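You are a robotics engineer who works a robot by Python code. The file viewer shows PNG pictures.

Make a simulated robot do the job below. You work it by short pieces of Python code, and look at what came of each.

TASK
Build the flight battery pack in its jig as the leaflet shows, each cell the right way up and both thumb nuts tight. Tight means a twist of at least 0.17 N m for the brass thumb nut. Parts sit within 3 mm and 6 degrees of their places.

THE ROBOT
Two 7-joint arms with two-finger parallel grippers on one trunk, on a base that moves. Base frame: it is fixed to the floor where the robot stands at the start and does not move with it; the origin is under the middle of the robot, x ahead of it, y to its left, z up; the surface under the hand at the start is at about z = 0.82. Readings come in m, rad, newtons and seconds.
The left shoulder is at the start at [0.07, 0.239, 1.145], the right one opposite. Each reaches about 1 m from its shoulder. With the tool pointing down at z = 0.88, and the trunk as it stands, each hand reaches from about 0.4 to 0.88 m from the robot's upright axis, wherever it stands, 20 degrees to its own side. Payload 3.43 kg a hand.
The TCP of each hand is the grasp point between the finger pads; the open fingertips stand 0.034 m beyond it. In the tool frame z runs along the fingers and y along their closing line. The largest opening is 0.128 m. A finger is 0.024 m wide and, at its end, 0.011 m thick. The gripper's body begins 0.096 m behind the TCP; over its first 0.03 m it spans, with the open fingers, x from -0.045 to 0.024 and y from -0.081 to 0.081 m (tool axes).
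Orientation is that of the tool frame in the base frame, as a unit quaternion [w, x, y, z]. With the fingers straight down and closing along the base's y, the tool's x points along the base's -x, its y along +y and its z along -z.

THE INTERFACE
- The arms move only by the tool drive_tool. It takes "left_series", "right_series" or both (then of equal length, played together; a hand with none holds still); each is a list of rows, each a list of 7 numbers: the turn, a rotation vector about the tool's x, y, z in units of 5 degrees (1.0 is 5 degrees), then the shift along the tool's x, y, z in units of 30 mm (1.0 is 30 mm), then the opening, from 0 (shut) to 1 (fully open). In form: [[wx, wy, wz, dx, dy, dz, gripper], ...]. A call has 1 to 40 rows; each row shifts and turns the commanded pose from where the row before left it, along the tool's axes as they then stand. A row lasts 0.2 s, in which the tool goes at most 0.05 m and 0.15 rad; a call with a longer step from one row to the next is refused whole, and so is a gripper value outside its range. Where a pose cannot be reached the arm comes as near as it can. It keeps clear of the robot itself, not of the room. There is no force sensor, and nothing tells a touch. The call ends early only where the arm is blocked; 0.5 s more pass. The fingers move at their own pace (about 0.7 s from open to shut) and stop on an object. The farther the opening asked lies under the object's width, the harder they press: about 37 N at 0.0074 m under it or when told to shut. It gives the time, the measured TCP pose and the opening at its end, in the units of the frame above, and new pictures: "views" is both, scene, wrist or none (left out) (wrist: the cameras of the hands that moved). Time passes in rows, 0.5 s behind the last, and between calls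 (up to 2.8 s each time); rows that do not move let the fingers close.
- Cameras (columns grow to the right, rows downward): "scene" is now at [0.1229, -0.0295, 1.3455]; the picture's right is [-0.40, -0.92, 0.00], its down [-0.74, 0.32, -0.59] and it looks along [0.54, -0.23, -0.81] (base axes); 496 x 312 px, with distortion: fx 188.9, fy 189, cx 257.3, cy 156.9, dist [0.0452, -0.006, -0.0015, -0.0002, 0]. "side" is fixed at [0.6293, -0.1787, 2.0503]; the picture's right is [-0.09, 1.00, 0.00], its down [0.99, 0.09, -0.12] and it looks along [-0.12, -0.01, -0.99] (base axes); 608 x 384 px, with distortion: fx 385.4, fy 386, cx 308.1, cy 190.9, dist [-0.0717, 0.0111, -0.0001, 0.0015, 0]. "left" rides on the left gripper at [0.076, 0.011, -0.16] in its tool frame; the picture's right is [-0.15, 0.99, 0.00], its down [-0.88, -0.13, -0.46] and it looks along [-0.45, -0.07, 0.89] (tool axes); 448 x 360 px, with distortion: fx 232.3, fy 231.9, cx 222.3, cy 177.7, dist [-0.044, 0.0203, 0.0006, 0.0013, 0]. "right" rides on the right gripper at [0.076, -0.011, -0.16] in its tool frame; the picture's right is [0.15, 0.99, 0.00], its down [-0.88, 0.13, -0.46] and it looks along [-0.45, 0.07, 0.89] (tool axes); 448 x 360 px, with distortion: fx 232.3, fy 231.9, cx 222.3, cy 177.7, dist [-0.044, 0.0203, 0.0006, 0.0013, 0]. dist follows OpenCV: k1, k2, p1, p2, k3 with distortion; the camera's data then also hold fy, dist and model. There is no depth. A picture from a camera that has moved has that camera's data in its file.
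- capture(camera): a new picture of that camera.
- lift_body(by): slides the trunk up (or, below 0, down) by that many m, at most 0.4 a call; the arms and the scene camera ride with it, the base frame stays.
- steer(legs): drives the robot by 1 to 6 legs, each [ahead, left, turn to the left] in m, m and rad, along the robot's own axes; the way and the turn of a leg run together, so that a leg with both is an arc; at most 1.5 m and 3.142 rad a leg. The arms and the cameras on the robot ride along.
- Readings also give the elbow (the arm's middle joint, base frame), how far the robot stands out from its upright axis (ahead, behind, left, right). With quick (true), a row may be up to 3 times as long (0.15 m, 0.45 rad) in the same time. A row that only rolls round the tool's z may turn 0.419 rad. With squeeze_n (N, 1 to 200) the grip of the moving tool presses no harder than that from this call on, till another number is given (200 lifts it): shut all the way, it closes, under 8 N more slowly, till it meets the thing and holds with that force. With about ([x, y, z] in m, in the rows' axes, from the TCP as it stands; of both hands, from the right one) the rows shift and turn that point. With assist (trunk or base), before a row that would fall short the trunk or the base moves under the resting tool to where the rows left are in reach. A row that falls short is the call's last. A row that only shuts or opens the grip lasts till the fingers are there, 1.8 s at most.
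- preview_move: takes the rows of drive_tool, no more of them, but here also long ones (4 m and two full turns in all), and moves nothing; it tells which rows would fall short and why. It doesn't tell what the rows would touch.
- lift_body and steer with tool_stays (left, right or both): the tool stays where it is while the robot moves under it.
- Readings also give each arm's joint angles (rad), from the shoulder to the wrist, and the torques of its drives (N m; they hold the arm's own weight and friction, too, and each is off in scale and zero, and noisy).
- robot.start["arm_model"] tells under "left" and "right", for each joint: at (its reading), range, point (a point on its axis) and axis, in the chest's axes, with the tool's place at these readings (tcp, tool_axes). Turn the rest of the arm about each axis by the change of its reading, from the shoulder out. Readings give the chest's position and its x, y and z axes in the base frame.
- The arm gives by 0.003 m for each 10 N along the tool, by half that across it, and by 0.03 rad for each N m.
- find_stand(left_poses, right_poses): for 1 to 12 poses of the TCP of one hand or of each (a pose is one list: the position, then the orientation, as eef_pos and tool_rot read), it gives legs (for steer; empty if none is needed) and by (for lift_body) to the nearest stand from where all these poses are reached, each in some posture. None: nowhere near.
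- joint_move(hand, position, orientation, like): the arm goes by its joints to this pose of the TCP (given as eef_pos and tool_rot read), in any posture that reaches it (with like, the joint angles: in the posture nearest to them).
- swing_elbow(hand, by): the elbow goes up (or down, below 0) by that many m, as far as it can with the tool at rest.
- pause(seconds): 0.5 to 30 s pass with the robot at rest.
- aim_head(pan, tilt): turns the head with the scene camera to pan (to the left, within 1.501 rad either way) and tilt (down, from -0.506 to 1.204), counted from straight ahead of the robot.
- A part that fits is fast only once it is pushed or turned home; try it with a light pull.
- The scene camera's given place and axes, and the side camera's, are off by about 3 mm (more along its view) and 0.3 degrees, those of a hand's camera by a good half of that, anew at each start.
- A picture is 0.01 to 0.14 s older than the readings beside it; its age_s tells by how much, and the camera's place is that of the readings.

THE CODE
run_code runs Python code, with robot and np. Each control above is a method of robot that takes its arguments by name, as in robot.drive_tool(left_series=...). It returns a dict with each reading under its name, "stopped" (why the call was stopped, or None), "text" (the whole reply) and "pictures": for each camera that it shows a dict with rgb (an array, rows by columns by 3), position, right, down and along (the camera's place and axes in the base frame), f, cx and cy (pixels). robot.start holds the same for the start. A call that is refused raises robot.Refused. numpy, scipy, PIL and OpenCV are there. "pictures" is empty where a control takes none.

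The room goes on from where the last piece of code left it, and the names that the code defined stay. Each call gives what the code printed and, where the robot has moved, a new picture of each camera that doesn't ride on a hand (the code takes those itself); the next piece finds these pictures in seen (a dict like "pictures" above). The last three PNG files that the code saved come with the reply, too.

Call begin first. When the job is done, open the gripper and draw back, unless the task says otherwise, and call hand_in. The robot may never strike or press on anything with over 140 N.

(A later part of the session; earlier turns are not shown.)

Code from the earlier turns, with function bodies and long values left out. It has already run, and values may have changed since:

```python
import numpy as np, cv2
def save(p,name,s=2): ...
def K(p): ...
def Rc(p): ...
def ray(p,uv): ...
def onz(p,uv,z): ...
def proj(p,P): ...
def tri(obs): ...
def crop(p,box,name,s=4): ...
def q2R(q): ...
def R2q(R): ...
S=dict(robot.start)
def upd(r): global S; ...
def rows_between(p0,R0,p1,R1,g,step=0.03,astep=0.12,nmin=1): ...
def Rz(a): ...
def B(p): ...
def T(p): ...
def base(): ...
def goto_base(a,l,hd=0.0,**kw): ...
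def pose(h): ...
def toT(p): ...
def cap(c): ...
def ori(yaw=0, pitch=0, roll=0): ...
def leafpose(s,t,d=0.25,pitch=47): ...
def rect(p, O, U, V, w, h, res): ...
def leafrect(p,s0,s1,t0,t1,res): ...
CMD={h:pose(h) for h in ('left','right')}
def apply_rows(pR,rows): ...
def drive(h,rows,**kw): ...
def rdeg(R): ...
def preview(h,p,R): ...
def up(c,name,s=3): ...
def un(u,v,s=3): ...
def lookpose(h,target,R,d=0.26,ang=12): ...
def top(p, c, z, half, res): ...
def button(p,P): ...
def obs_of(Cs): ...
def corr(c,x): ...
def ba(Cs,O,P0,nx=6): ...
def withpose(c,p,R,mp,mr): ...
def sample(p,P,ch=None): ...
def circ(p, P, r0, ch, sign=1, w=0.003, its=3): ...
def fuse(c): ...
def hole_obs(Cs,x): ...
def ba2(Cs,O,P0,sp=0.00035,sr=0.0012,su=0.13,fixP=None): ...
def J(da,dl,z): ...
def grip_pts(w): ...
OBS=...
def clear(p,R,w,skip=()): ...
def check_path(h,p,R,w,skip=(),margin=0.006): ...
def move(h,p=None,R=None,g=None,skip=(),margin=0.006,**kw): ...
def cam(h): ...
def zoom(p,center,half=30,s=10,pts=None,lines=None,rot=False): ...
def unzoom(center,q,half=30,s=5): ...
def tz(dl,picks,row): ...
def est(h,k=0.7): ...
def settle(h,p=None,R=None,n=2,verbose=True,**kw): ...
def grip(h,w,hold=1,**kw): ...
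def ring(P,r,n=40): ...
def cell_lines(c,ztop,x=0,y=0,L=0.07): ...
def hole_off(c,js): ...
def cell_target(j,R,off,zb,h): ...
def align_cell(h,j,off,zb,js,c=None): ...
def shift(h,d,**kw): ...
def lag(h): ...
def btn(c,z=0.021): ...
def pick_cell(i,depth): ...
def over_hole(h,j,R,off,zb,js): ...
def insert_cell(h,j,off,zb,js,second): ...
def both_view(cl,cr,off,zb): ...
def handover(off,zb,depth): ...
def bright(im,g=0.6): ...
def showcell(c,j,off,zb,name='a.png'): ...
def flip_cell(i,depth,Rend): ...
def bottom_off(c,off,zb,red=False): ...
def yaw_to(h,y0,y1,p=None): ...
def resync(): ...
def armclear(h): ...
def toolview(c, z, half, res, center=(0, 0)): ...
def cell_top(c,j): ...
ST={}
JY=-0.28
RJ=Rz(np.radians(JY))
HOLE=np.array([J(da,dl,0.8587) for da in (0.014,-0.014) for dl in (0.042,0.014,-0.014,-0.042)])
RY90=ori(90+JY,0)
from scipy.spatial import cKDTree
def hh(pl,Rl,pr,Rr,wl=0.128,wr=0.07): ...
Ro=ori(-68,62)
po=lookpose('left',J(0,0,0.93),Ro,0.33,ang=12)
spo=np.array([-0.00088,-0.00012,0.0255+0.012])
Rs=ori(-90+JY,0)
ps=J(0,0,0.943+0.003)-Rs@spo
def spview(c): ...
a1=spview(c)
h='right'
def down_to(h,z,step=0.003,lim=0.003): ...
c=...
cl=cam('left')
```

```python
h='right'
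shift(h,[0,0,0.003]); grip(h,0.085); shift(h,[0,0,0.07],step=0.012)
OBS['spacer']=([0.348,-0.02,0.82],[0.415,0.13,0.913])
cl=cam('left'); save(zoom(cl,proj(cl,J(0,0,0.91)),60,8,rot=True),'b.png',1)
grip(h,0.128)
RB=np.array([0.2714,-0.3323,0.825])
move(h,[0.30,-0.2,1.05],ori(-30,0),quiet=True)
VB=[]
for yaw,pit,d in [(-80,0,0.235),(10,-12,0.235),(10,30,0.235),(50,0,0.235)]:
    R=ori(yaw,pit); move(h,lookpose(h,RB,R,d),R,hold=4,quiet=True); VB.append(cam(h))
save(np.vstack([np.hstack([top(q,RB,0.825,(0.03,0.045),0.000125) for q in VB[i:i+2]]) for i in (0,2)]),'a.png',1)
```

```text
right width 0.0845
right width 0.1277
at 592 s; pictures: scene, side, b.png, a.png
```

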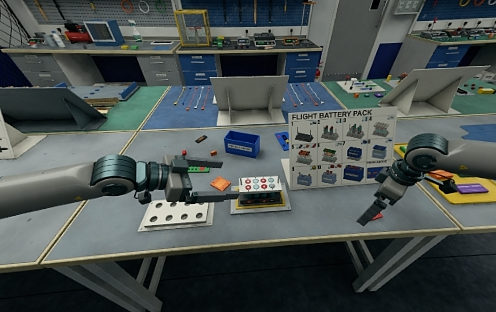

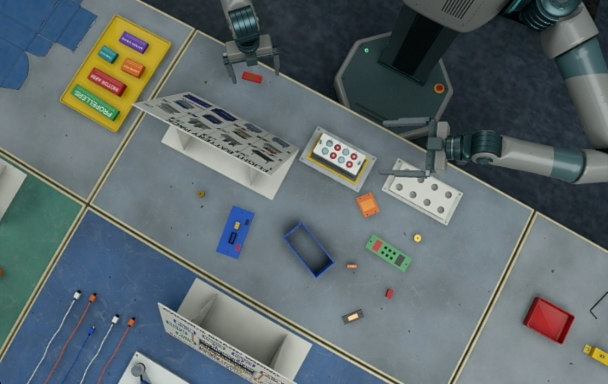

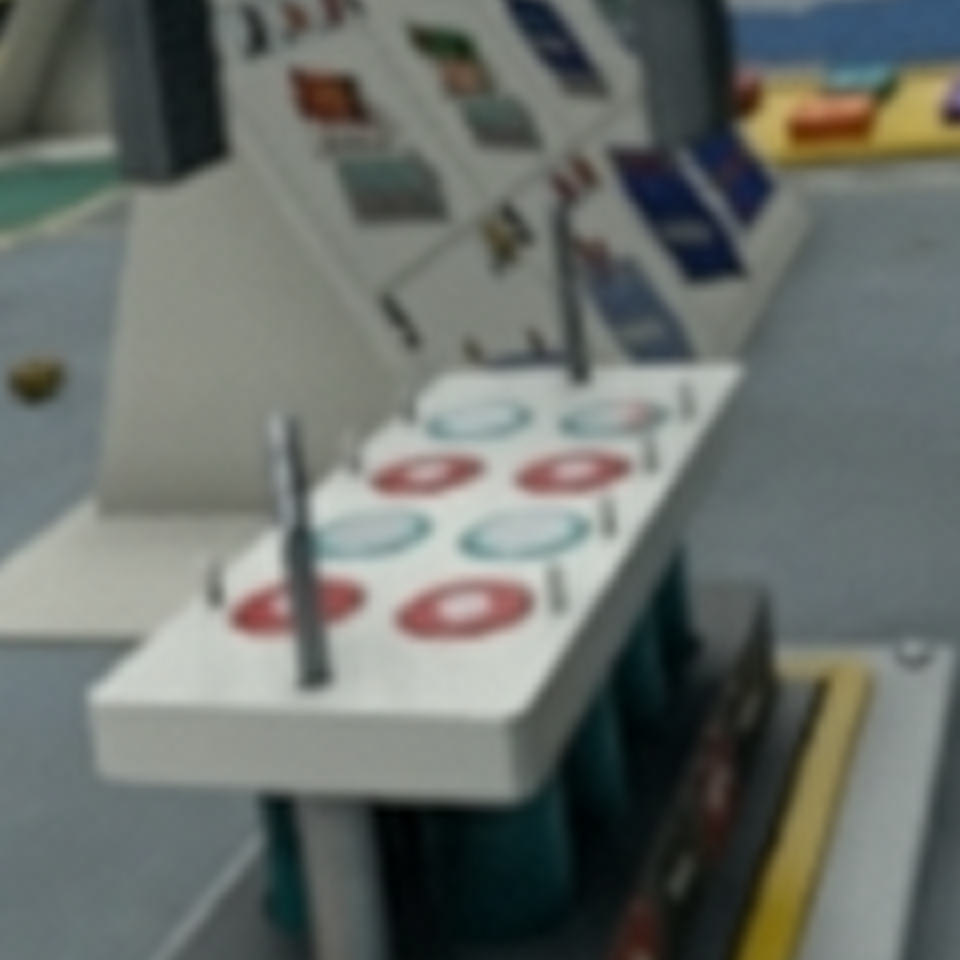

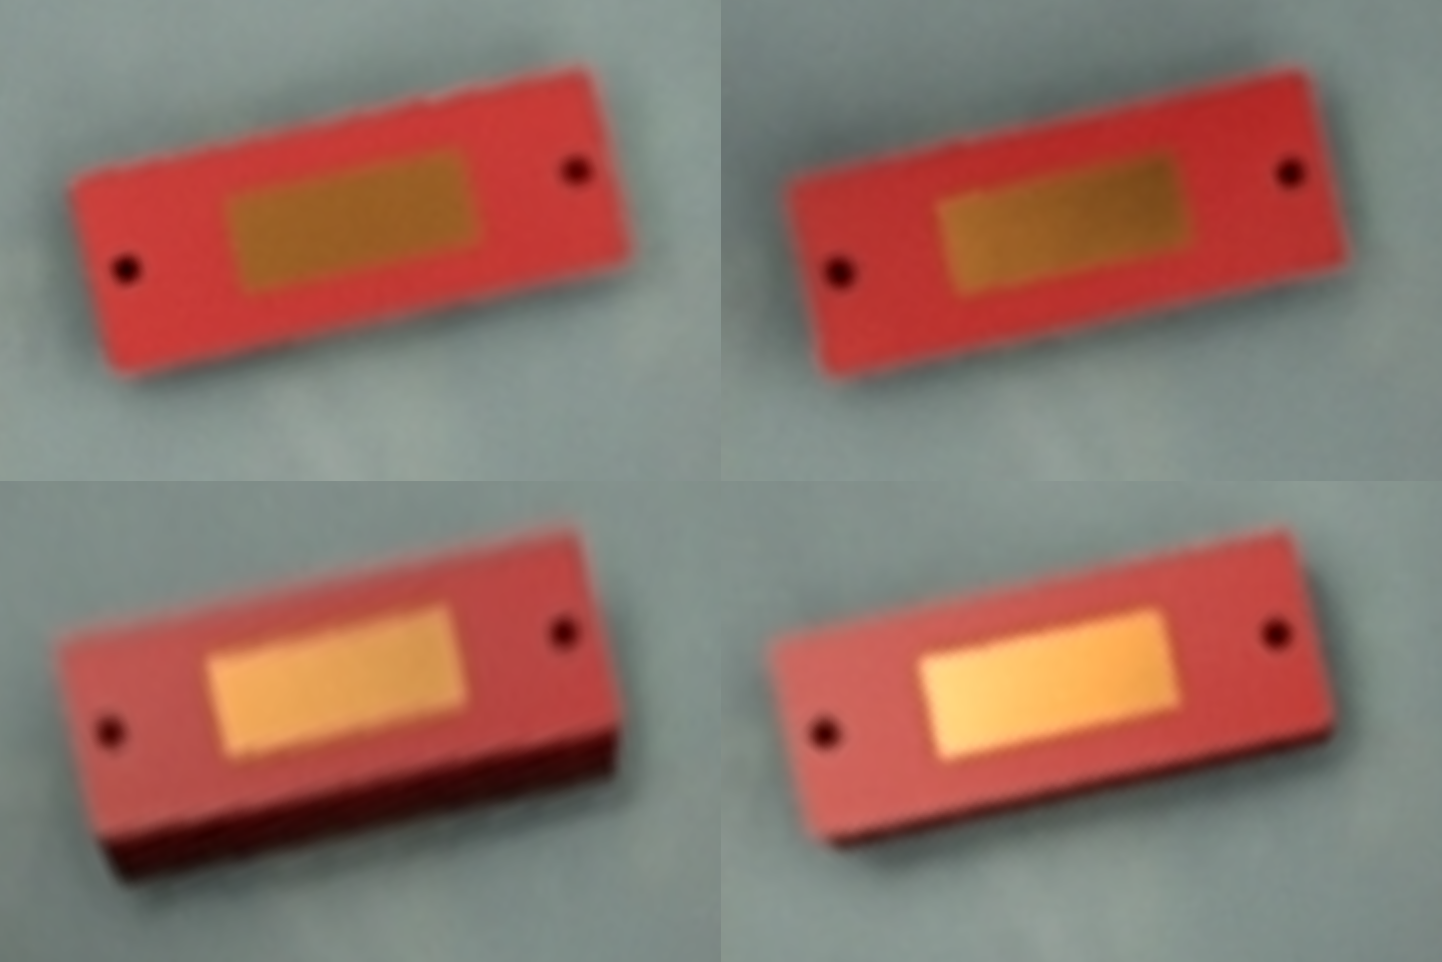

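```python
def blob(c,P,r=0.0018,dark=True,ch=None,its=3,R=None):
    # centroid of a small dark spot on a level plane (or on a plane with axes R)
    ch=c['rgb'].astype(np.float32).max(2) if ch is None else ch
    P=np.array(P,float); R=np.eye(3) if R is None else R; g=np.linspace(-1.9*r,1.9*r,39); X,Y=np.meshgrid(g,g); rr=np.hypot(X,Y)
    for it in range(its+2):
        v=sample(c,P+X[...,None]*R[:,0]+Y[...,None]*R[:,1],ch); v=v if dark else -v
        bg=np.median(v[(rr>1.4*r)&(rr<1.9*r)]); mn=v[rr<1.9*r].min(); w=np.clip(bg-v-0.3*(bg-mn),0,None)*(rr<1.9*r)
        P=P+R[:,0]*(w*X).sum()/w.sum()+R[:,1]*(w*Y).sum()/w.sum()
    return P,bg-mn
h='right'
def px2w(c0,half,res,px,z): return np.array([c0[0]+half[0]-px[1]*res,c0[1]+half[1]-px[0]*res,z])
H0=[px2w(RB,(0.03,0.045),0.000125,q,0.826) for q in ((118,262),(568,162))]
upd(robot.pause(seconds=1)); VB2=[cam(h)]
for yaw,pit,d in [(10,25,0.24),(10,-12,0.24),(-80,0,0.24),(-80,25,0.24)]:
    R=ori(yaw,pit); move(h,lookpose(h,RB,R,d),R,hold=2,quiet=True); upd(robot.pause(seconds=1)); VB2.append(cam(h))
for q in VB+VB2: print(q['age_s'],np.round(np.array([blob(q,P)[0][:2] for P in H0]).ravel()*1000,2),np.round((q['position']-RB)*1000))
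```

```text
0.027 [ 267.74 -302.99  280.03 -359.  ] [ -8.  45. 232.]
0.036 [ 267.37 -302.2   279.75 -358.35] [  2.   2. 238.]
0.042 [ 269.11 -301.39  281.52 -357.77] [-156.  -26.  178.]
0.014 [ 269.59 -300.57  281.97 -356.79] [-61. -39. 225.]
0.017 [ 269.67 -300.5   281.95 -356.66] [-61. -39. 225.]
0.024 [ 271.26 -302.26  283.67 -359.05] [-165.  -11.  181.]
0.032 [ 268.19 -302.54  280.56 -358.57] [-25. -10. 240.]
0.043 [ 267.86 -303.25  280.18 -359.31] [-28.  37. 236.]
0.016 [ 267.74 -304.05  280.22 -360.3 ] [-24. 135. 200.]
at 606 s; pictures: scene, side
```

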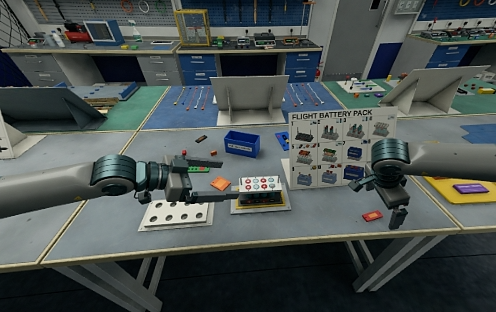

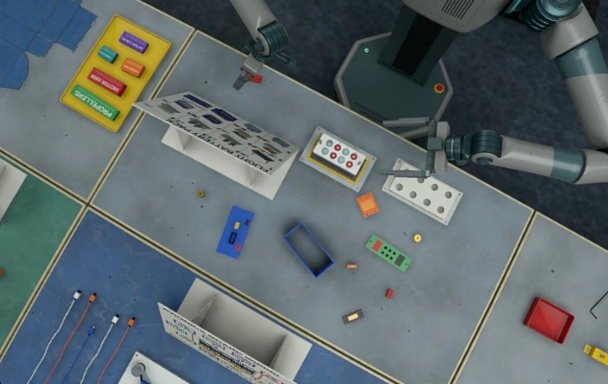

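```python
def triblob(Vs,P,r=0.0018,**kw):
    ob=[(q,proj(q,blob(q,P,r,**kw)[0])) for q in Vs]; X,e=tri(ob); print('  ',X,np.round(np.array(e)*1000,1)); return X
Hh=[triblob(VB+VB2[1:],P) for P in H0]
d=Hh[0]-Hh[1]; Cc=(Hh[0]+Hh[1])/2; yaw=-np.degrees(np.arctan2(d[0],d[1])); print(Cc,np.linalg.norm(d),yaw)
def pick_flat(h,C,yaw,w_open,ztip,force=20,skip=()):
    Rg=ori(yaw,0); skip=tuple(skip)+('table',)
    move(h,[C[0],C[1],max(C[2]+0.075,0.90)],Rg,g=w_open/0.128,quiet=True,skip=skip)
    settle(h,[C[0],C[1],ztip+0.034+0.012],Rg,n=2,skip=skip,verbose=False,step=0.015)
    c0=settle(h,[C[0],C[1],ztip+0.034],Rg,n=1,skip=skip,step=0.006)
    grip(h,0,hold=3,squeeze_n=force); c1=lag(h)
    z=(c0['tcp'][2]+c1['tcp'][2]+CMD[h][0][2])/3
    shift(h,[0,0,0.012],step=0.004); shift(h,[0,0,0.05]); c2=cam(h)
    return z,(c0,c1,c2)
z,cs=pick_flat('right',Cc,yaw,0.08,0.8215)
zs=z-Cc[2]; print(zs)
save(np.hstack([toolview(q,zs,(0.025,0.045),0.00016) for q in cs]),'a.png',1)
def tool_blob(c,xy,z,r=0.0018,**kw):
    P,k=blob(c,c['tcp']+c['Rt']@[xy[0],xy[1],z],r,R=c['Rt'],**kw); return c['Rt'].T@(P-c['tcp'])
for q in cs: print(np.round(np.array([tool_blob(q,(0,s*0.0287),zs) for s in (1,-1)]).ravel()*1000,2))
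```

```text
[ 0.2677 -0.3026  0.8292] [0.1 0.2 1.1 1.4 0.6 0.5 0.5 0.4]
   [ 0.2799 -0.358   0.8292] [0.1 0.2 1.  1.4 0.9 0.4 0.5 0.3]
[ 0.2738 -0.3303  0.8292] 0.05672914144883107 12.428553839761646
  right off [-1.   0.3  1.2] [ 0.4 -0.6 -1.1]
  right now [ 0.2743 -0.3296  0.8562] [0.5 0.8 0.7] [-0.01 -0.01 -0.2 ] w 0.0805
right width 0.0661
  lag mm [1.5 0.2 0.5] [ 0.07  0.1  -0.14] z 0.856 w 0.0661
0.026705979641440836
[  0.32  28.3   26.71   0.08 -28.81  26.71]
[  0.24  32.86  26.71  -0.03 -28.6   26.71]
[ -0.25  31.66  26.71  -0.49 -28.75  26.71]
at 617 s; pictures: scene, side, a.png
```

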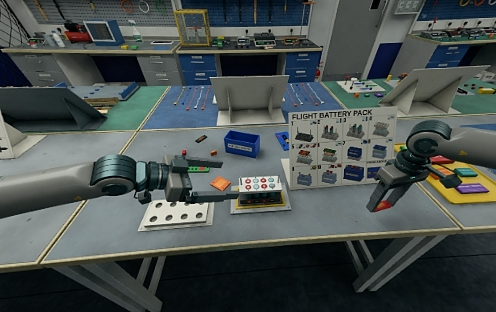

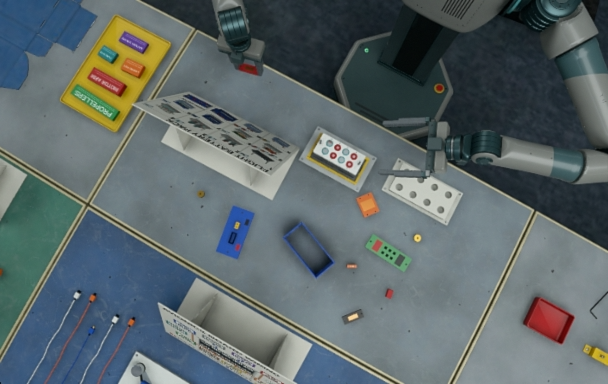

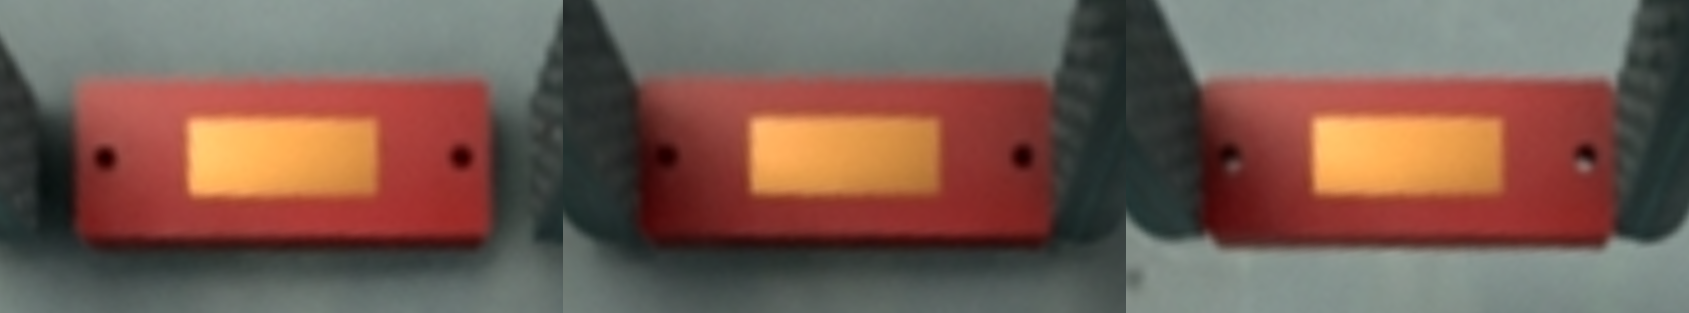

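```python
move('right',[0.28,-0.25,1.05],ori(-45,0),quiet=True)
h='left'; move(h,[0.32,0.19,1.06],ori(-40,20),quiet=True)
VJ=[]
for yaw,pit,d in [(0,20,0.27),(0,-12,0.26),(90,15,0.26),(90,-12,0.25),(180,10,0.26),(-40,15,0.27)]:
    R=ori(yaw,pit); move(h,lookpose(h,J(0,0,0.912),R,d),R,hold=3,quiet=True); VJ.append(cam(h))
def topJ(c,z,half,res,cen=(0,0)):
    return rect(c,J(cen[0]+half[0],cen[1]+half[1],z),-RJ[:,1],-RJ[:,0],2*half[1]+res/2,2*half[0]+res/2,res)
ims=[]
for q in VJ:
    im=topJ(q,0.906,(0.04,0.08),0.0002)
    for da in (0.0285,-0.0285):
        for dl in (0.042,0.014,-0.014,-0.042): cv2.drawMarker(im,(int(round((0.08-dl)/0.0002)),int(round((0.04-da)/0.0002))),(255,0,255),cv2.MARKER_CROSS,7,1)
    ims.append(im)
save(np.vstack([np.hstack(ims[i:i+2]) for i in (0,2,4)]),'a.png',1)
CT=[]
for j in range(8):
    ob=[(c,cell_top(c,j)) for c in VJ]; ob=[o for o in ob if o[1] is not None]
    X,e=tri(ob); CT.append(X); print(j,np.round((X-HOLE[j])*1000,2),len(ob),np.round(np.mean(e)*1000,2))
CT=np.array(CT); print(CT.mean(0),np.degrees(np.polyfit(CT[:,1],CT[:,0]-np.repeat([0.014,-0.014],4),1)[0]))
```

```text
0 [ 0.44 -0.57 47.12] 6 0.6
1 [ 0.27 -0.11 46.69] 6 0.59
2 [ 0.14  0.03 47.29] 6 0.58
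3 [ 0.19  0.02 47.04] 6 0.54
4 [ 0.63 -0.02 47.17] 6 0.56
5 [ 0.29 -0.19 46.78] 6 0.59
6 [ 0.2  -0.28 47.23] 6 0.59
7 [ 0.38 -0.22 47.24] 6 0.57
[0.382  0.0547 0.9058] 0.4596145394692626
at 638 s; pictures: scene, side, a.png
```

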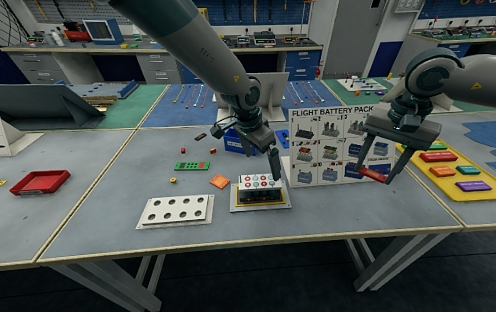

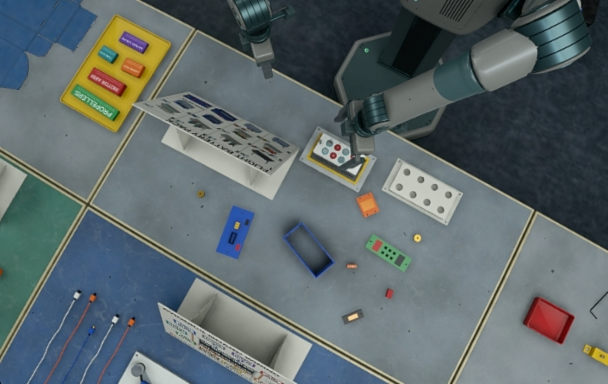

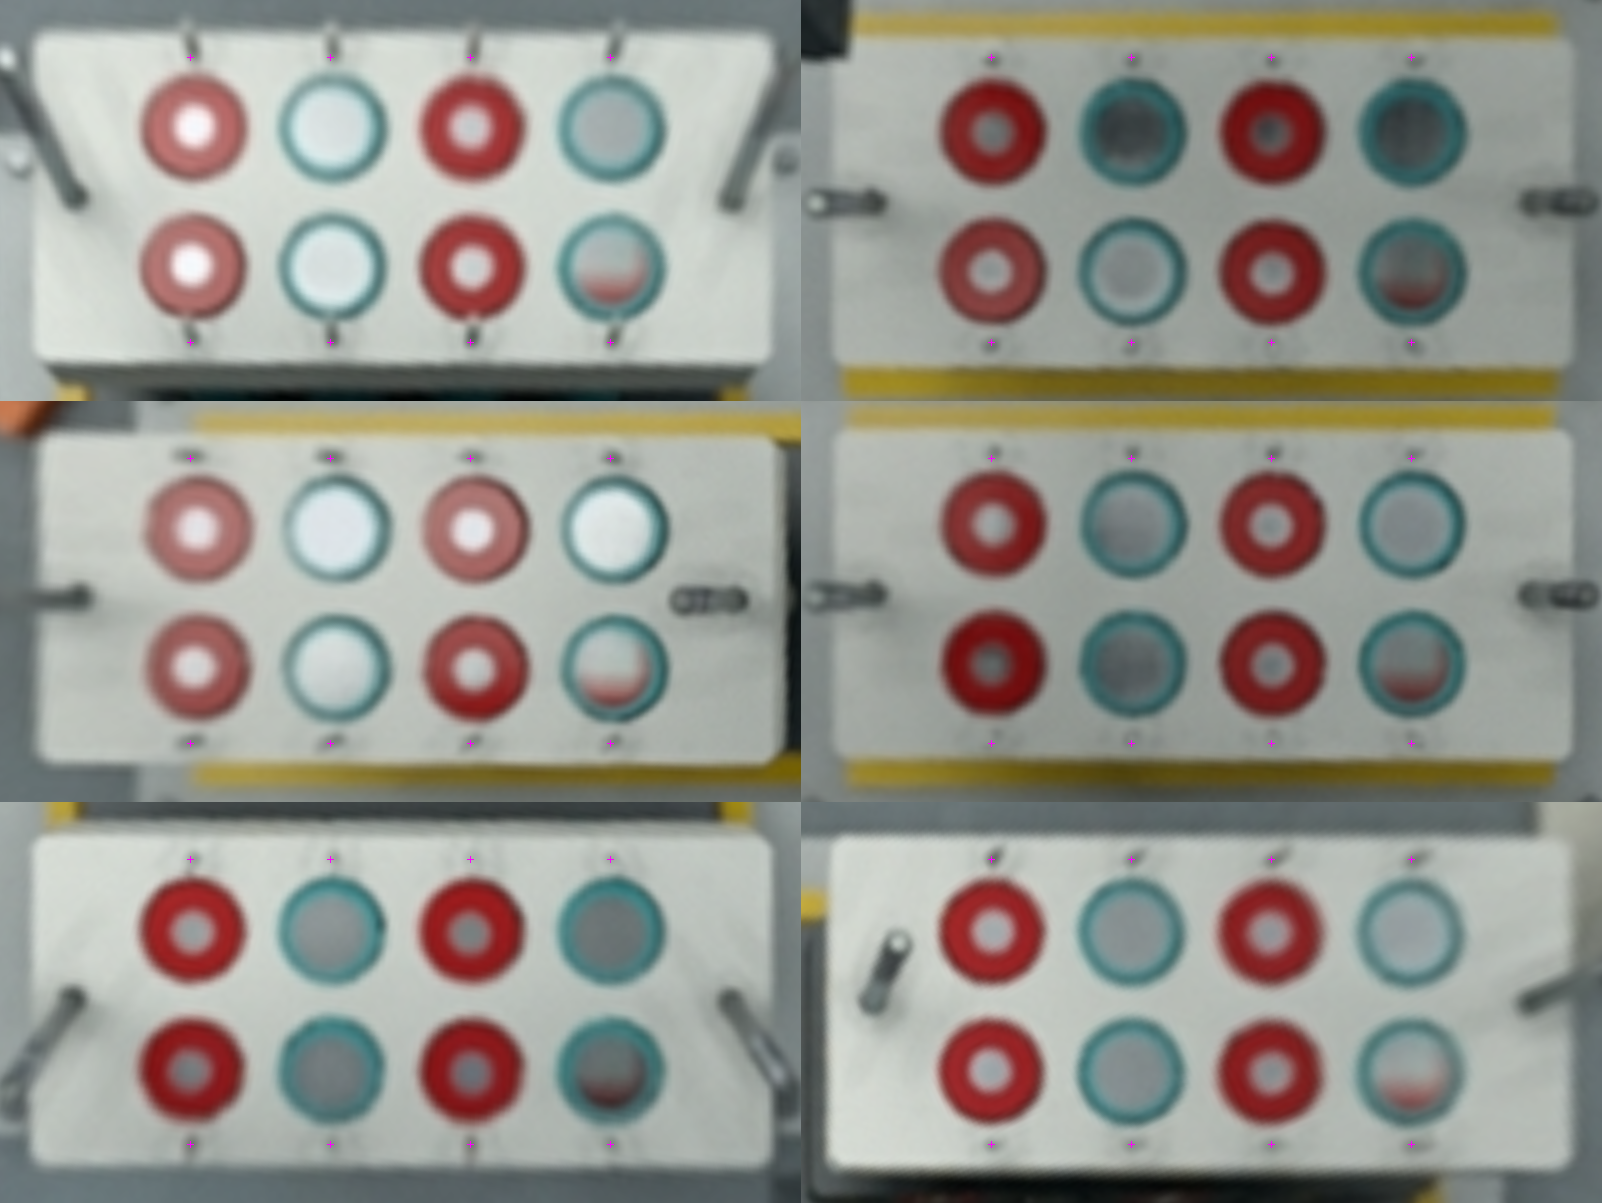

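```python
SH=np.array([J(da,dl,0.906) for da in (0.014,-0.014) for dl in (0.042,0.014,-0.014,-0.042)])
def spacer_fit(c,js):
    ch=c['rgb'].astype(np.float32).min(2); A=[];Bq=[];rs=[]
    for j in js:
        uv=proj(c,SH[j])
        if not(15<uv[0]<432 and 15<uv[1]<215): continue
        P2,r,e=circ(c,SH[j],0.0108,ch,w=0.0018)
        if e<0.00017 and 0.0100<r<0.0115: A.append(SH[j][:2]); Bq.append(P2[:2]); rs.append(r)
    A=np.array(A);Bq=np.array(Bq)
    if len(A)<2: print('  few landmarks',len(A)); return (lambda P:np.array(P)+np.r_[(Bq-A).mean(0) if len(A) else np.zeros(2),0]),0.
    a=A-A.mean(0); b=Bq-Bq.mean(0); zc=((b[:,0]+1j*b[:,1])*(a[:,0]-1j*a[:,1])).sum()/(a**2).sum(); th=np.angle(zc)
    print('  landmarks',len(A),'r',round(np.mean(rs)*1000,2),'shift',np.round((Bq-A).mean(0)*1000,2),'yaw',round(np.degrees(th),2),'scale',round(abs(zc),4))
    def f(P):
        v=(P[0]-A.mean(0)[0]+1j*(P[1]-A.mean(0)[1]))*np.exp(1j*th); return np.array([Bq.mean(0)[0]+v.real,Bq.mean(0)[1]+v.imag,P[2]])
    return f,np.degrees(th)
for q in VJ: spacer_fit(q,range(8))
Ro=ori(-70,62); po=lookpose('left',J(0,0.02,0.915),Ro,0.29,ang=10)
po_off=np.array([0.0001,-0.0001,0.0355]); pr=J(0,0.042,0.906+0.010)-RY90@po_off
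print(hh(po,Ro,pr,RY90))
move('left',[0.31,0.22,1.05],ori(-60,40),quiet=True); move('left',po,Ro)
move('right',[0.35,0.0,1.06],ori(-90,0),quiet=True); yaw_to('right',-90,-270+JY,[0.37,0.03,1.04])
move('right',pr+[0,0,0.05],RY90,quiet=True)
c=settle('right',pr,RY90,step=0.012,skip=('studL','spacer','incells'))
def plate_err(h,dl,cen,js,c=None,dyaw=0.0):
    c=c or cam(h); f,th=spacer_fit(c,js); Pc=c['tcp']+c['Rt']@cen; e=f(J(0,dl,0.906))-Pc
    yerr=(JY+th)-(np.degrees(np.arctan2(-c['Rt'][1,0],-c['Rt'][0,0]))+dyaw); yerr=(yerr+45)%90-45
    print('  need',np.round(e*1000,2),'yaw',round(yerr,2)); return e,yerr,c
e,ye,c=plate_err('right',0.042,po_off,[1,2,3,5,6,7],c)
cl=cam('left')
save(np.hstack([zoom(c,(222,130),70,5),zoom(cl,proj(cl,J(0,0.042,0.915)),50,7,rot=True)]),'a.png',1)
```

```text
landmarks 7 r 10.77 shift [ 0.5  -0.44] yaw -0.17 scale 0.9954
  landmarks 8 r 10.69 shift [-0.42 -0.28] yaw -0.09 scale 0.999
  landmarks 8 r 10.78 shift [ 0.5  -1.25] yaw -0.12 scale 0.9909
  landmarks 7 r 10.68 shift [ 1.4  -0.32] yaw -0.12 scale 0.997
  landmarks 6 r 10.65 shift [ 0.32 -0.28] yaw -0.14 scale 0.9979
  landmarks 6 r 10.69 shift [-0.01  0.06] yaw -0.16 scale 0.9977
0.03549969121985654
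left at [0.3707 0.169  0.998 ] err mm [33.1  5.   1.4] deg [  0.66   0.39 -16.22] w 0.128
  right off [ 0.6  1.1 -1. ] [ 0.15 -0.09 -0.18]
  right off [-0.2 -0.7 -1. ] [0.06 0.03 0.33]
  right now [0.3818 0.0965 0.9502] [-0.  -0.5 -1.3] [0.06 0.03 0.33] w 0.0661
  landmarks 6 r 10.7 shift [-1.07  0.06] yaw -0.16 scale 0.9954
  need [-0.87  0.52 -8.69] yaw -0.48
at 655 s; pictures: scene, side, a.png
```

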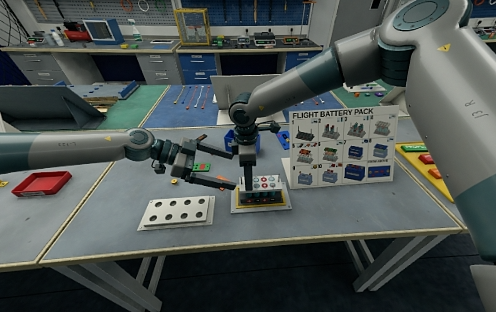

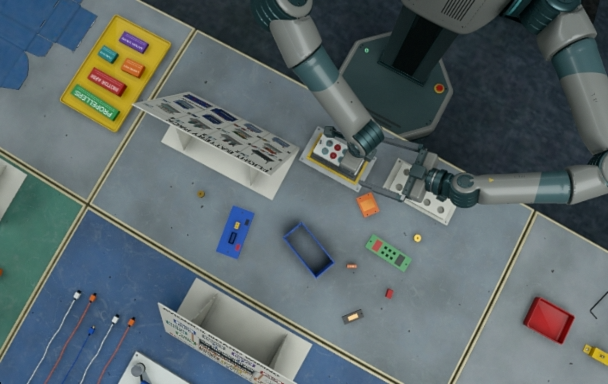

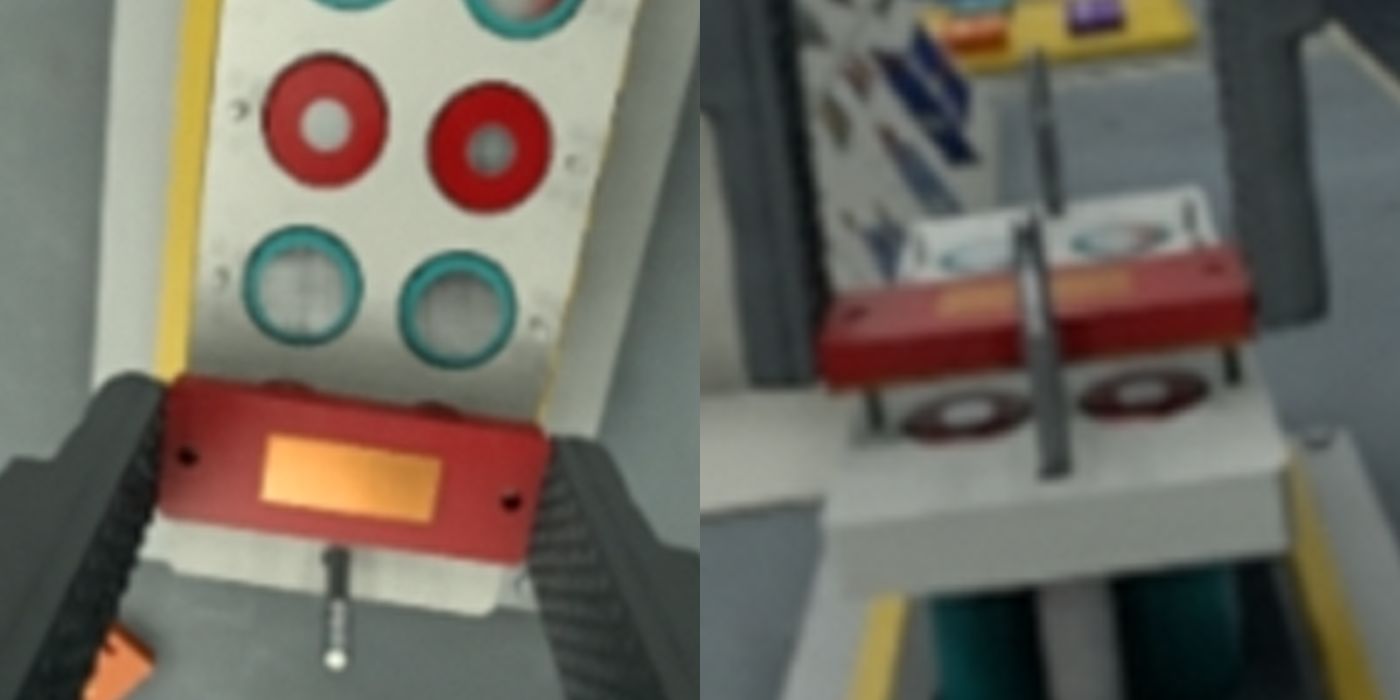

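```python
print(pose('left')[0],CMD['left'][0],S['left_joint angles'])
def nudge(h,d,dyaw=0.0,about=np.zeros(3),**kw):
    p,R=CMD[h]; R2=Rz(np.radians(dyaw))@R; p2=p+R@about-R2@about+np.array(d,float)
    kw.setdefault('skip','all'); kw.setdefault('hold',2); kw.setdefault('quiet',True); return move(h,p2,R2,**kw)
def servo_plate(h,dl,cen,js,dyaw=0.0,n=4):
    for i in range(n):
        e,ye,c=plate_err(h,dl,cen,js,dyaw=dyaw)
        if np.linalg.norm(e[:2])<0.0002 and abs(ye)<0.2: break
        if i<n-1: nudge(h,[0.85*e[0],0.85*e[1],0],0.8*ye)
    return c
c=servo_plate('right',0.042,po_off,[1,2,3,5,6,7],n=5); cl=cam('left')
save(np.hstack([zoom(c,(222,130),70,5),zoom(cl,proj(cl,J(0,0.042,0.915)),50,7,rot=True)]),'a.png',1)
```

```text
[0.3718 0.1721 0.9973] [0.3377 0.164  0.9966] [1.669, 0.84, -1.939, 1.908, -0.569, 0.452, 1.929]
  landmarks 6 r 10.7 shift [-1.07  0.06] yaw -0.15 scale 0.9955
  need [-0.87  0.52 -8.69] yaw -0.48
  landmarks 6 r 10.73 shift [0.73 0.22] yaw -0.19 scale 0.9975
  need [ 0.12  0.45 -9.21] yaw 0.03
  landmarks 6 r 10.72 shift [0.7 0.2] yaw -0.18 scale 0.9976
  need [ 0.08  0.43 -9.21] yaw 0.04
  landmarks 6 r 10.7 shift [0.26 0.28] yaw -0.17 scale 0.9959
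  need [-0.03 -0.64 -8.81] yaw 0.04
  landmarks 6 r 10.74 shift [-0.25  0.69] yaw -0.2 scale 0.9991
  need [ 0.08  0.37 -9.35] yaw 0.03
at 658 s; pictures: scene, side, a.png
```

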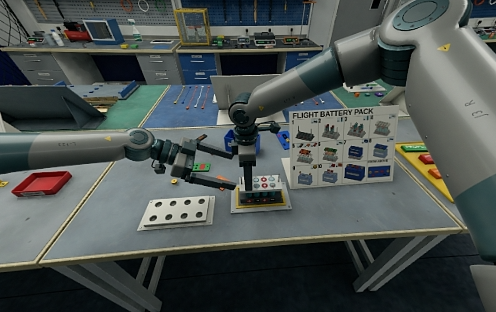

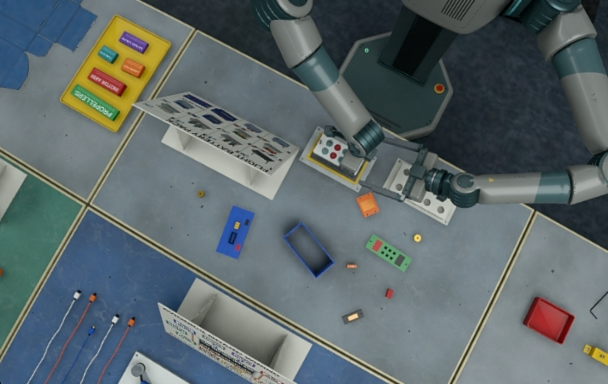

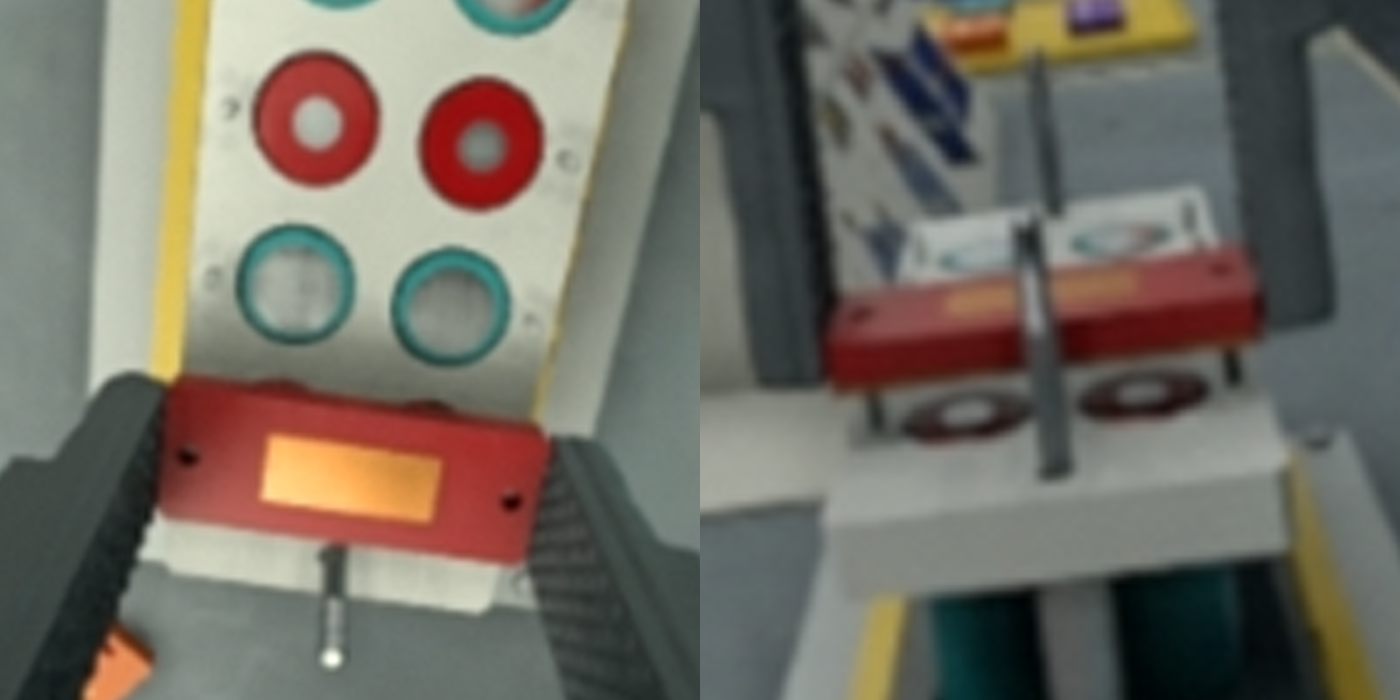

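```python
h='right'
shift(h,[0,0.0002,-0.0015]); e,ye,c=plate_err(h,0.042,po_off,[1,2,3,5,6,7])
for z in (0.946,0.943,0.940,0.937):
    c,ok=down_to(h,z,step=0.002)
    if not ok: break
cl=cam('left')
save(np.hstack([zoom(c,(222,130),70,5),zoom(cl,proj(cl,J(0,0.042,0.915)),50,7,rot=True)]),'a.png',1)
```

```text
landmarks 6 r 10.71 shift [ 0.51 -1.34] yaw -0.13 scale 0.9966
  need [ 0.09  0.31 -7.98] yaw 0.04
  lag mm [-0.5 -0.8  0.6] [0.02 0.01 0.09] z 0.9466 w 0.0661
  lag mm [ 0.5 -0.9  1.1] [-0.    0.01  0.1 ] z 0.9441 w 0.0661
  lag mm [-0.2 -1.1  1. ] [-0.    0.06  0.12] z 0.941 w 0.0661
  lag mm [-0.2 -1.   3.9] [-0.01  0.05  0.12] z 0.9409 w 0.0661
at 661 s; pictures: scene, side, a.png
```

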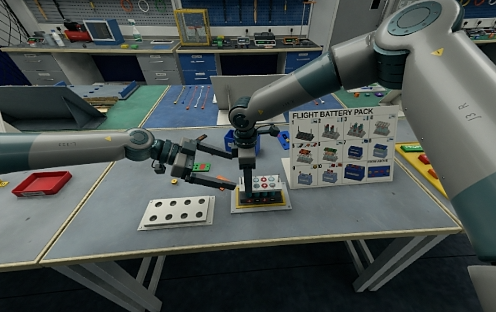

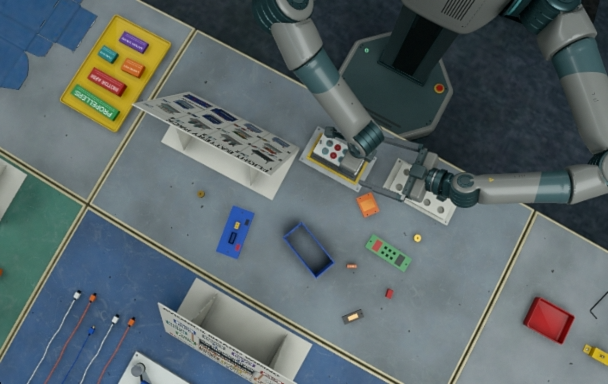

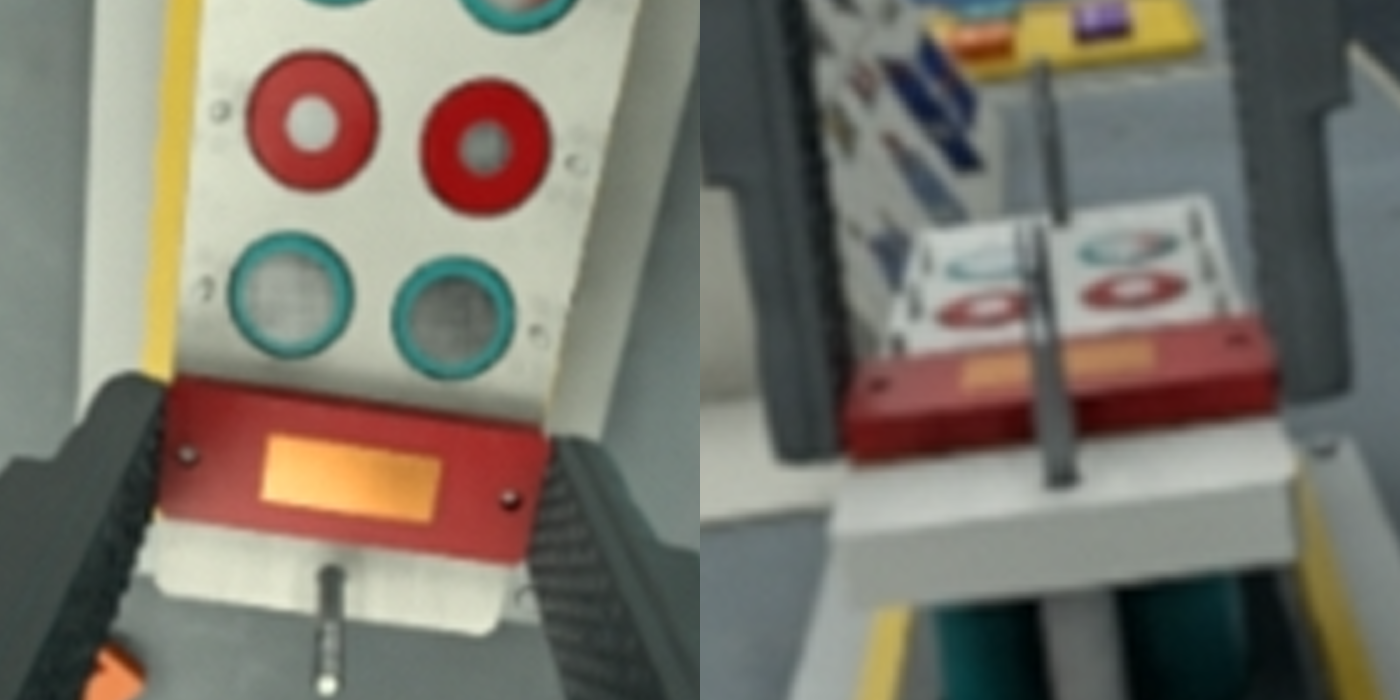

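```python
h='right'
shift(h,[0,0,0.0025]); grip(h,0.078); shift(h,[0,0,0.07],step=0.012)
OBS['spacer']=([0.348,-0.02,0.82],[0.415,0.13,0.915])
move(h,[0.34,-0.03,1.08],quiet=True); yaw_to(h,-270+JY,0,[0.30,-0.17,1.1])
_move2=move
def move(h,p=None,R=None,**kw):
    r=_move2(h,p,R,**kw)
    d=np.linalg.norm(pose(h)[0]-CMD[h][0]); a=np.linalg.norm(rdeg(pose(h)[1]@CMD[h][1].T))
    if d>0.015 or a>4:
        print(r['text'][:400]); CMD[h]=pose(h); raise RuntimeError(f'{h} ended {d:.3f} m, {a:.1f} deg off')
    return r
h='left'; CMD[h]=pose(h)
r=move(h,CMD[h][0]+[0,0.04,0.04],skip='all'); print(r['text'])
```

```text
right width 0.0777
left at [0.3713 0.2104 1.0365] err mm [-1.8 -0.3 -1.2] deg [0. 0. 0.] w 0.128
clock: 677.3
left_eef_pos: [0.4248, 0.0412, 1.0365]
left_tool_rot: [0.291, 0.704, 0.493, -0.42]
left_gripper_width: 0.128
left_joint angles: [1.737, 0.927, -1.922, 1.911, -0.545, 0.564, 1.939]
left_joint torques: [23.91, -2.34, 8.02, 3.32, 0.14, -0.84, 0.38]
left_elbow: [0.3999, 0.554, 1.2318]
right_eef_pos: [0.2051, -0.2777, 1.1019]
right_tool_rot: [-0.002, 0.208, 0.978, -0.002]
right_gripper_width: 0.0777
right_joint angles: [1.963, 0.925, -1.662, 2.051, -1.262, 1.663, -2.012]
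right_joint torques: [18.73, -4.69, 8.42, -2.35, 0.17, 0.09, 0.07]
right_elbow: [-0.0735, -0.4713, 1.2992]
left joints allow a turn about the tool's z of: [5.411, -1.92]
trunk travel left (down, up): [-0.675, 0.265]
robot x, y, heading: [-0.1515, 0.1817, -0.418]
stands out: [0.662, 0.299, 0.645, 0.634]
chest position: [-0.1449, 0.1786, 1.195]
chest axes: [[0.9137, -0.4064, -0.0039], [0.4064, 0.9137, 0.0], [0.0035, -0.0016, 1.0]]
head pan, tilt: [-0.082, 0.7]
at 677 s; pictures: scene, side
```

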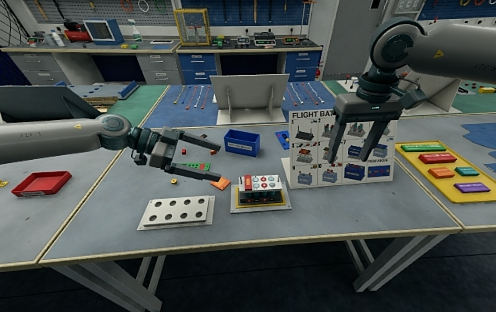

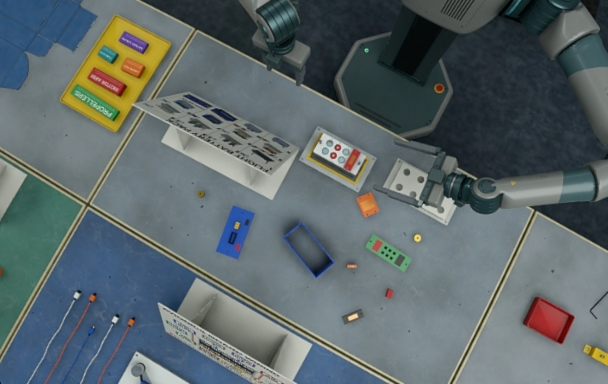

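```python
def cur_yaw(h):
    R=CMD[h][1]; y=np.degrees(np.arctan2(-R[0,1],R[1,1])); j7=S[h+'_joint angles'][6]
    g=np.degrees(j7+1.9)*(1 if h=='left' else -1)
    return y+360*np.round((g-y)/360)
def goto(h,p,yaw,pit=0,**kw):
    # yaw is unwrapped: left -55..270, right -280..60
    y0=cur_yaw(h); p0=CMD[h][0].copy(); p=p0 if p is None else np.array(p,float); n=int(np.ceil(abs(yaw-y0)/120))
    pit0=np.degrees(np.arccos(np.clip(-CMD[h][1][2,2],-1,1))) ; kw.setdefault('quiet',True)
    for i in range(1,max(n,1)+1):
        t=i/max(n,1); r=move(h,p0+(p-p0)*t,ori(y0+(yaw-y0)*t,pit*t),astep=0.14,**kw)
    return r
def look(h,target,views,**kw):
    out=[]
    for yaw,pit,d in views:
        goto(h,lookpose(h,target,ori(yaw,pit),d),yaw,pit,hold=3,**kw); out.append(cam(h))
    return out
h='left'; move(h,[0.37,0.27,1.08],ori(-100,0)); print(cur_yaw(h),S['left_joint angles'])
goto(h,[0.42,0.24,1.05],45); print(cur_yaw(h),S['left_joint angles'])
OB=np.array([0.467,0.2,0.829])
VB=look(h,OB,[(45,0,0.27),(135,0,0.27),(180,25,0.27),(220,-10,0.27),(-30,-10,0.3)])
save(np.hstack([top(q,OB,0.829,(0.045,0.045),0.00025) for q in VB]),'a.png',1)
```

```text
left at [0.368  0.2682 1.0797] err mm [-2.  -1.8 -0.3] deg [-0.19 -0.43 -0.05] w 0.128
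260.0 [2.255, 0.511, -2.22, 1.838, -1.047, 1.192, 2.429]
45.000000000000014 [1.859, 0.515, -1.761, 1.653, -1.33, 1.501, -1.253]
Traceback (most recent call last):
  File "code60", line 11, in goto
    t=i/max(n,1); r=move(h,p0+(p-p0)*t,ori(y0+(yaw-y0)*t,pit*t),astep=0.14,**kw)
                    ~~~~^^^^^^^^^^^^^^^^^^^^^^^^^^^^^^^^^^^^^^^^^^^^^^^^^^^^^^^^
  File "code59", line 8, in move
    r=_move2(h,p,R,**kw)
  File "code19", line 42, in move
    if skip!='all': check_path(h,p,R,max(S[h+'_gripper_width'],0.128*(G[h] if g is None else g)),skip,margin)
                    ~~~~~~~~~~^^^^^^^^^^^^^^^^^^^^^^^^^^^^^^^^^^^^^^^^^^^^^^^^^^^^^^^^^^^^^^^^^^^^^^^^^^^^^^^
  File "code19", line 38, in check_path
    if d<margin: raise RuntimeError(f'clearance {d:.4f} to {k} at t={t:.2f}')
                 ^^^^^^^^^^^^^^^^^^^^^^^^^^^^^^^^^^^^^^^^^^^^^^^^^^^^^^^^^^^^
RuntimeError: clearance 0.0040 to spacer at t=0.62
at 697 s; pictures: scene, side
```

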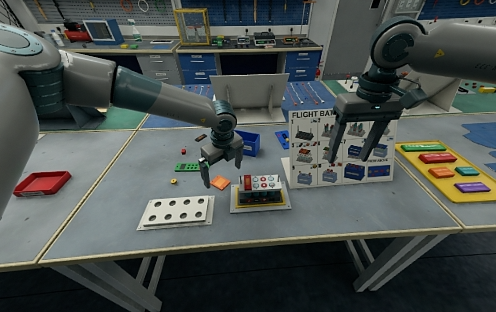

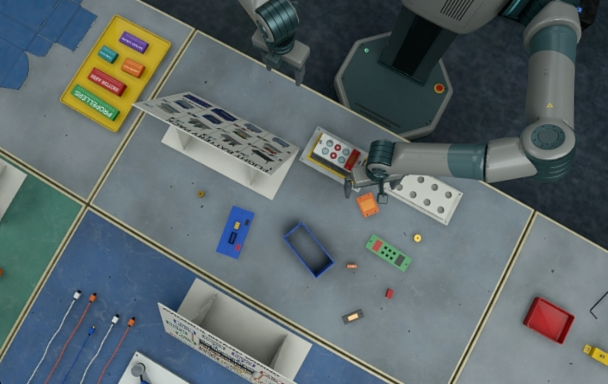

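```python
h='left'; shift(h,[0,0.01,0.05]); OBS.pop('cells')
VB=look(h,OB,[(180,20,0.32),(135,0,0.31),(90,-10,0.30),(45,0,0.30),(-45,20,0.30)])
save(np.hstack([top(q,OB,0.829,(0.045,0.045),0.00025) for q in VB]),'a.png',1)
```

```text
at 709 s; pictures: scene, side, a.png
```

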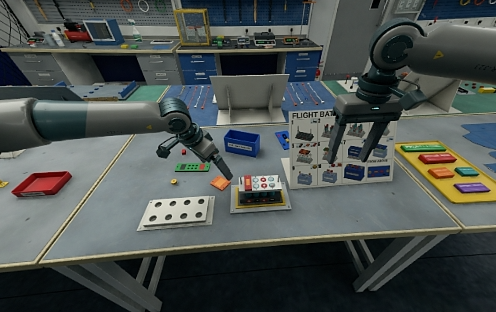

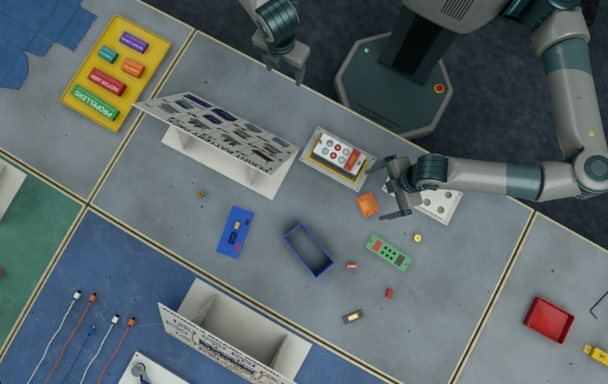

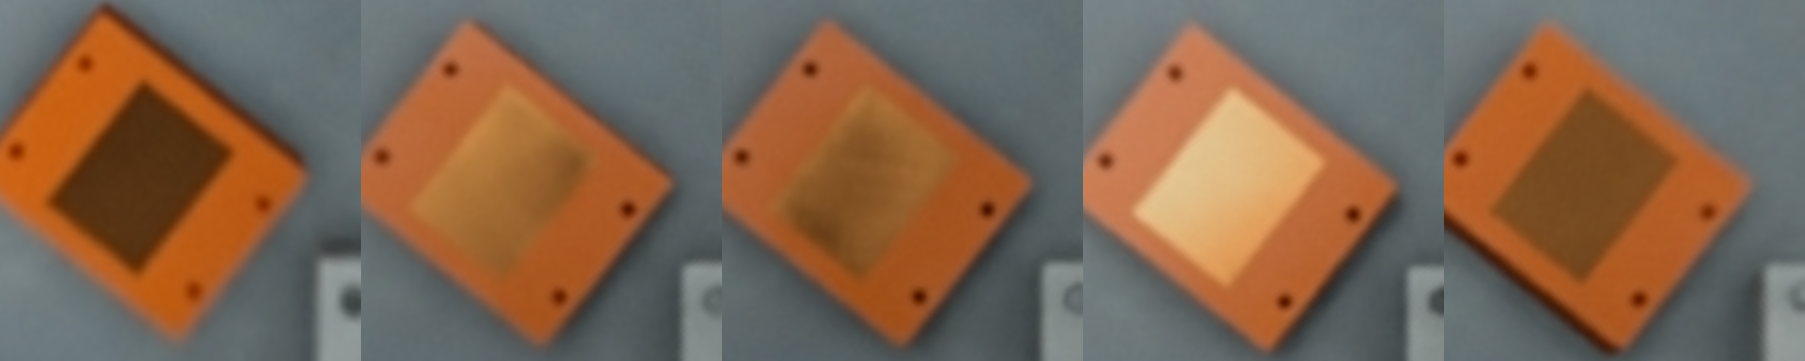

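```python
Hh=[triblob(VB,px2w(OB,(0.045,0.045),0.00025,q,0.829)) for q in ((89,69),(21,157),(267,210),(198,297))]
d=(Hh[0]+Hh[1]-Hh[2]-Hh[3])/2; Cc=np.mean(Hh,0); yaw=-np.degrees(np.arctan2(d[0],d[1]))+180; print(Cc,np.linalg.norm(d),yaw)
h='left'; goto(h,[Cc[0],Cc[1],1.0],yaw)
Cg=Cc-ori(yaw,0)@[0.006,0,0]
z,cs=pick_flat(h,Cg,yaw,0.073,0.8215)
zs=z-Cc[2]; print(zs)
save(np.hstack([toolview(q,zs,(0.04,0.045),0.0002) for q in cs]),'a.png',1)
for q in cs: print(np.round(np.array([tool_blob(q,(0.006+sx*0.014,s*0.0285),zs,r=0.0016) for s in (1,-1) for sx in (1,-1)])[:,:2].ravel()*1000,2))
```

```text
[0.4949 0.2232 0.8269] [0.8 0.3 0.1 0.8 0.6]
   [0.4728 0.2406 0.8268] [0.8 0.1 0.1 0.8 0.5]
   [0.4586 0.1779 0.8319] [3.6 1.7 1.5 0.8 2.4]
   [0.4372 0.1943 0.8298] [4.9 1.3 1.6 0.7 2.1]
[0.4659 0.209  0.8288] 0.05835846405988496 141.86097127619777
  left off [-0.3 -0.3  1.5] [-0.22 -0.16 -0.14]
  left now [0.4606 0.2148 0.8557] [-0.6  2.1  0.2] [-0.2  -0.13 -0.1 ] w 0.073
left width 0.0657
  lag mm [-0.5  1.6  0.4] [ 0.18  0.06 -0.13] z 0.8559 w 0.0657
0.02688745415987448
[ 21.81  28.03  -6.22  28.1   21.5  -28.4   -4.19 -32.39]
[ 21.81  28.3   -6.19  28.41  21.72 -28.02  -5.21 -34.36]
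[ 21.47  28.32  -6.46  28.42  21.28 -28.31  -5.5  -30.02]
at 724 s; pictures: scene, side, a.png
```

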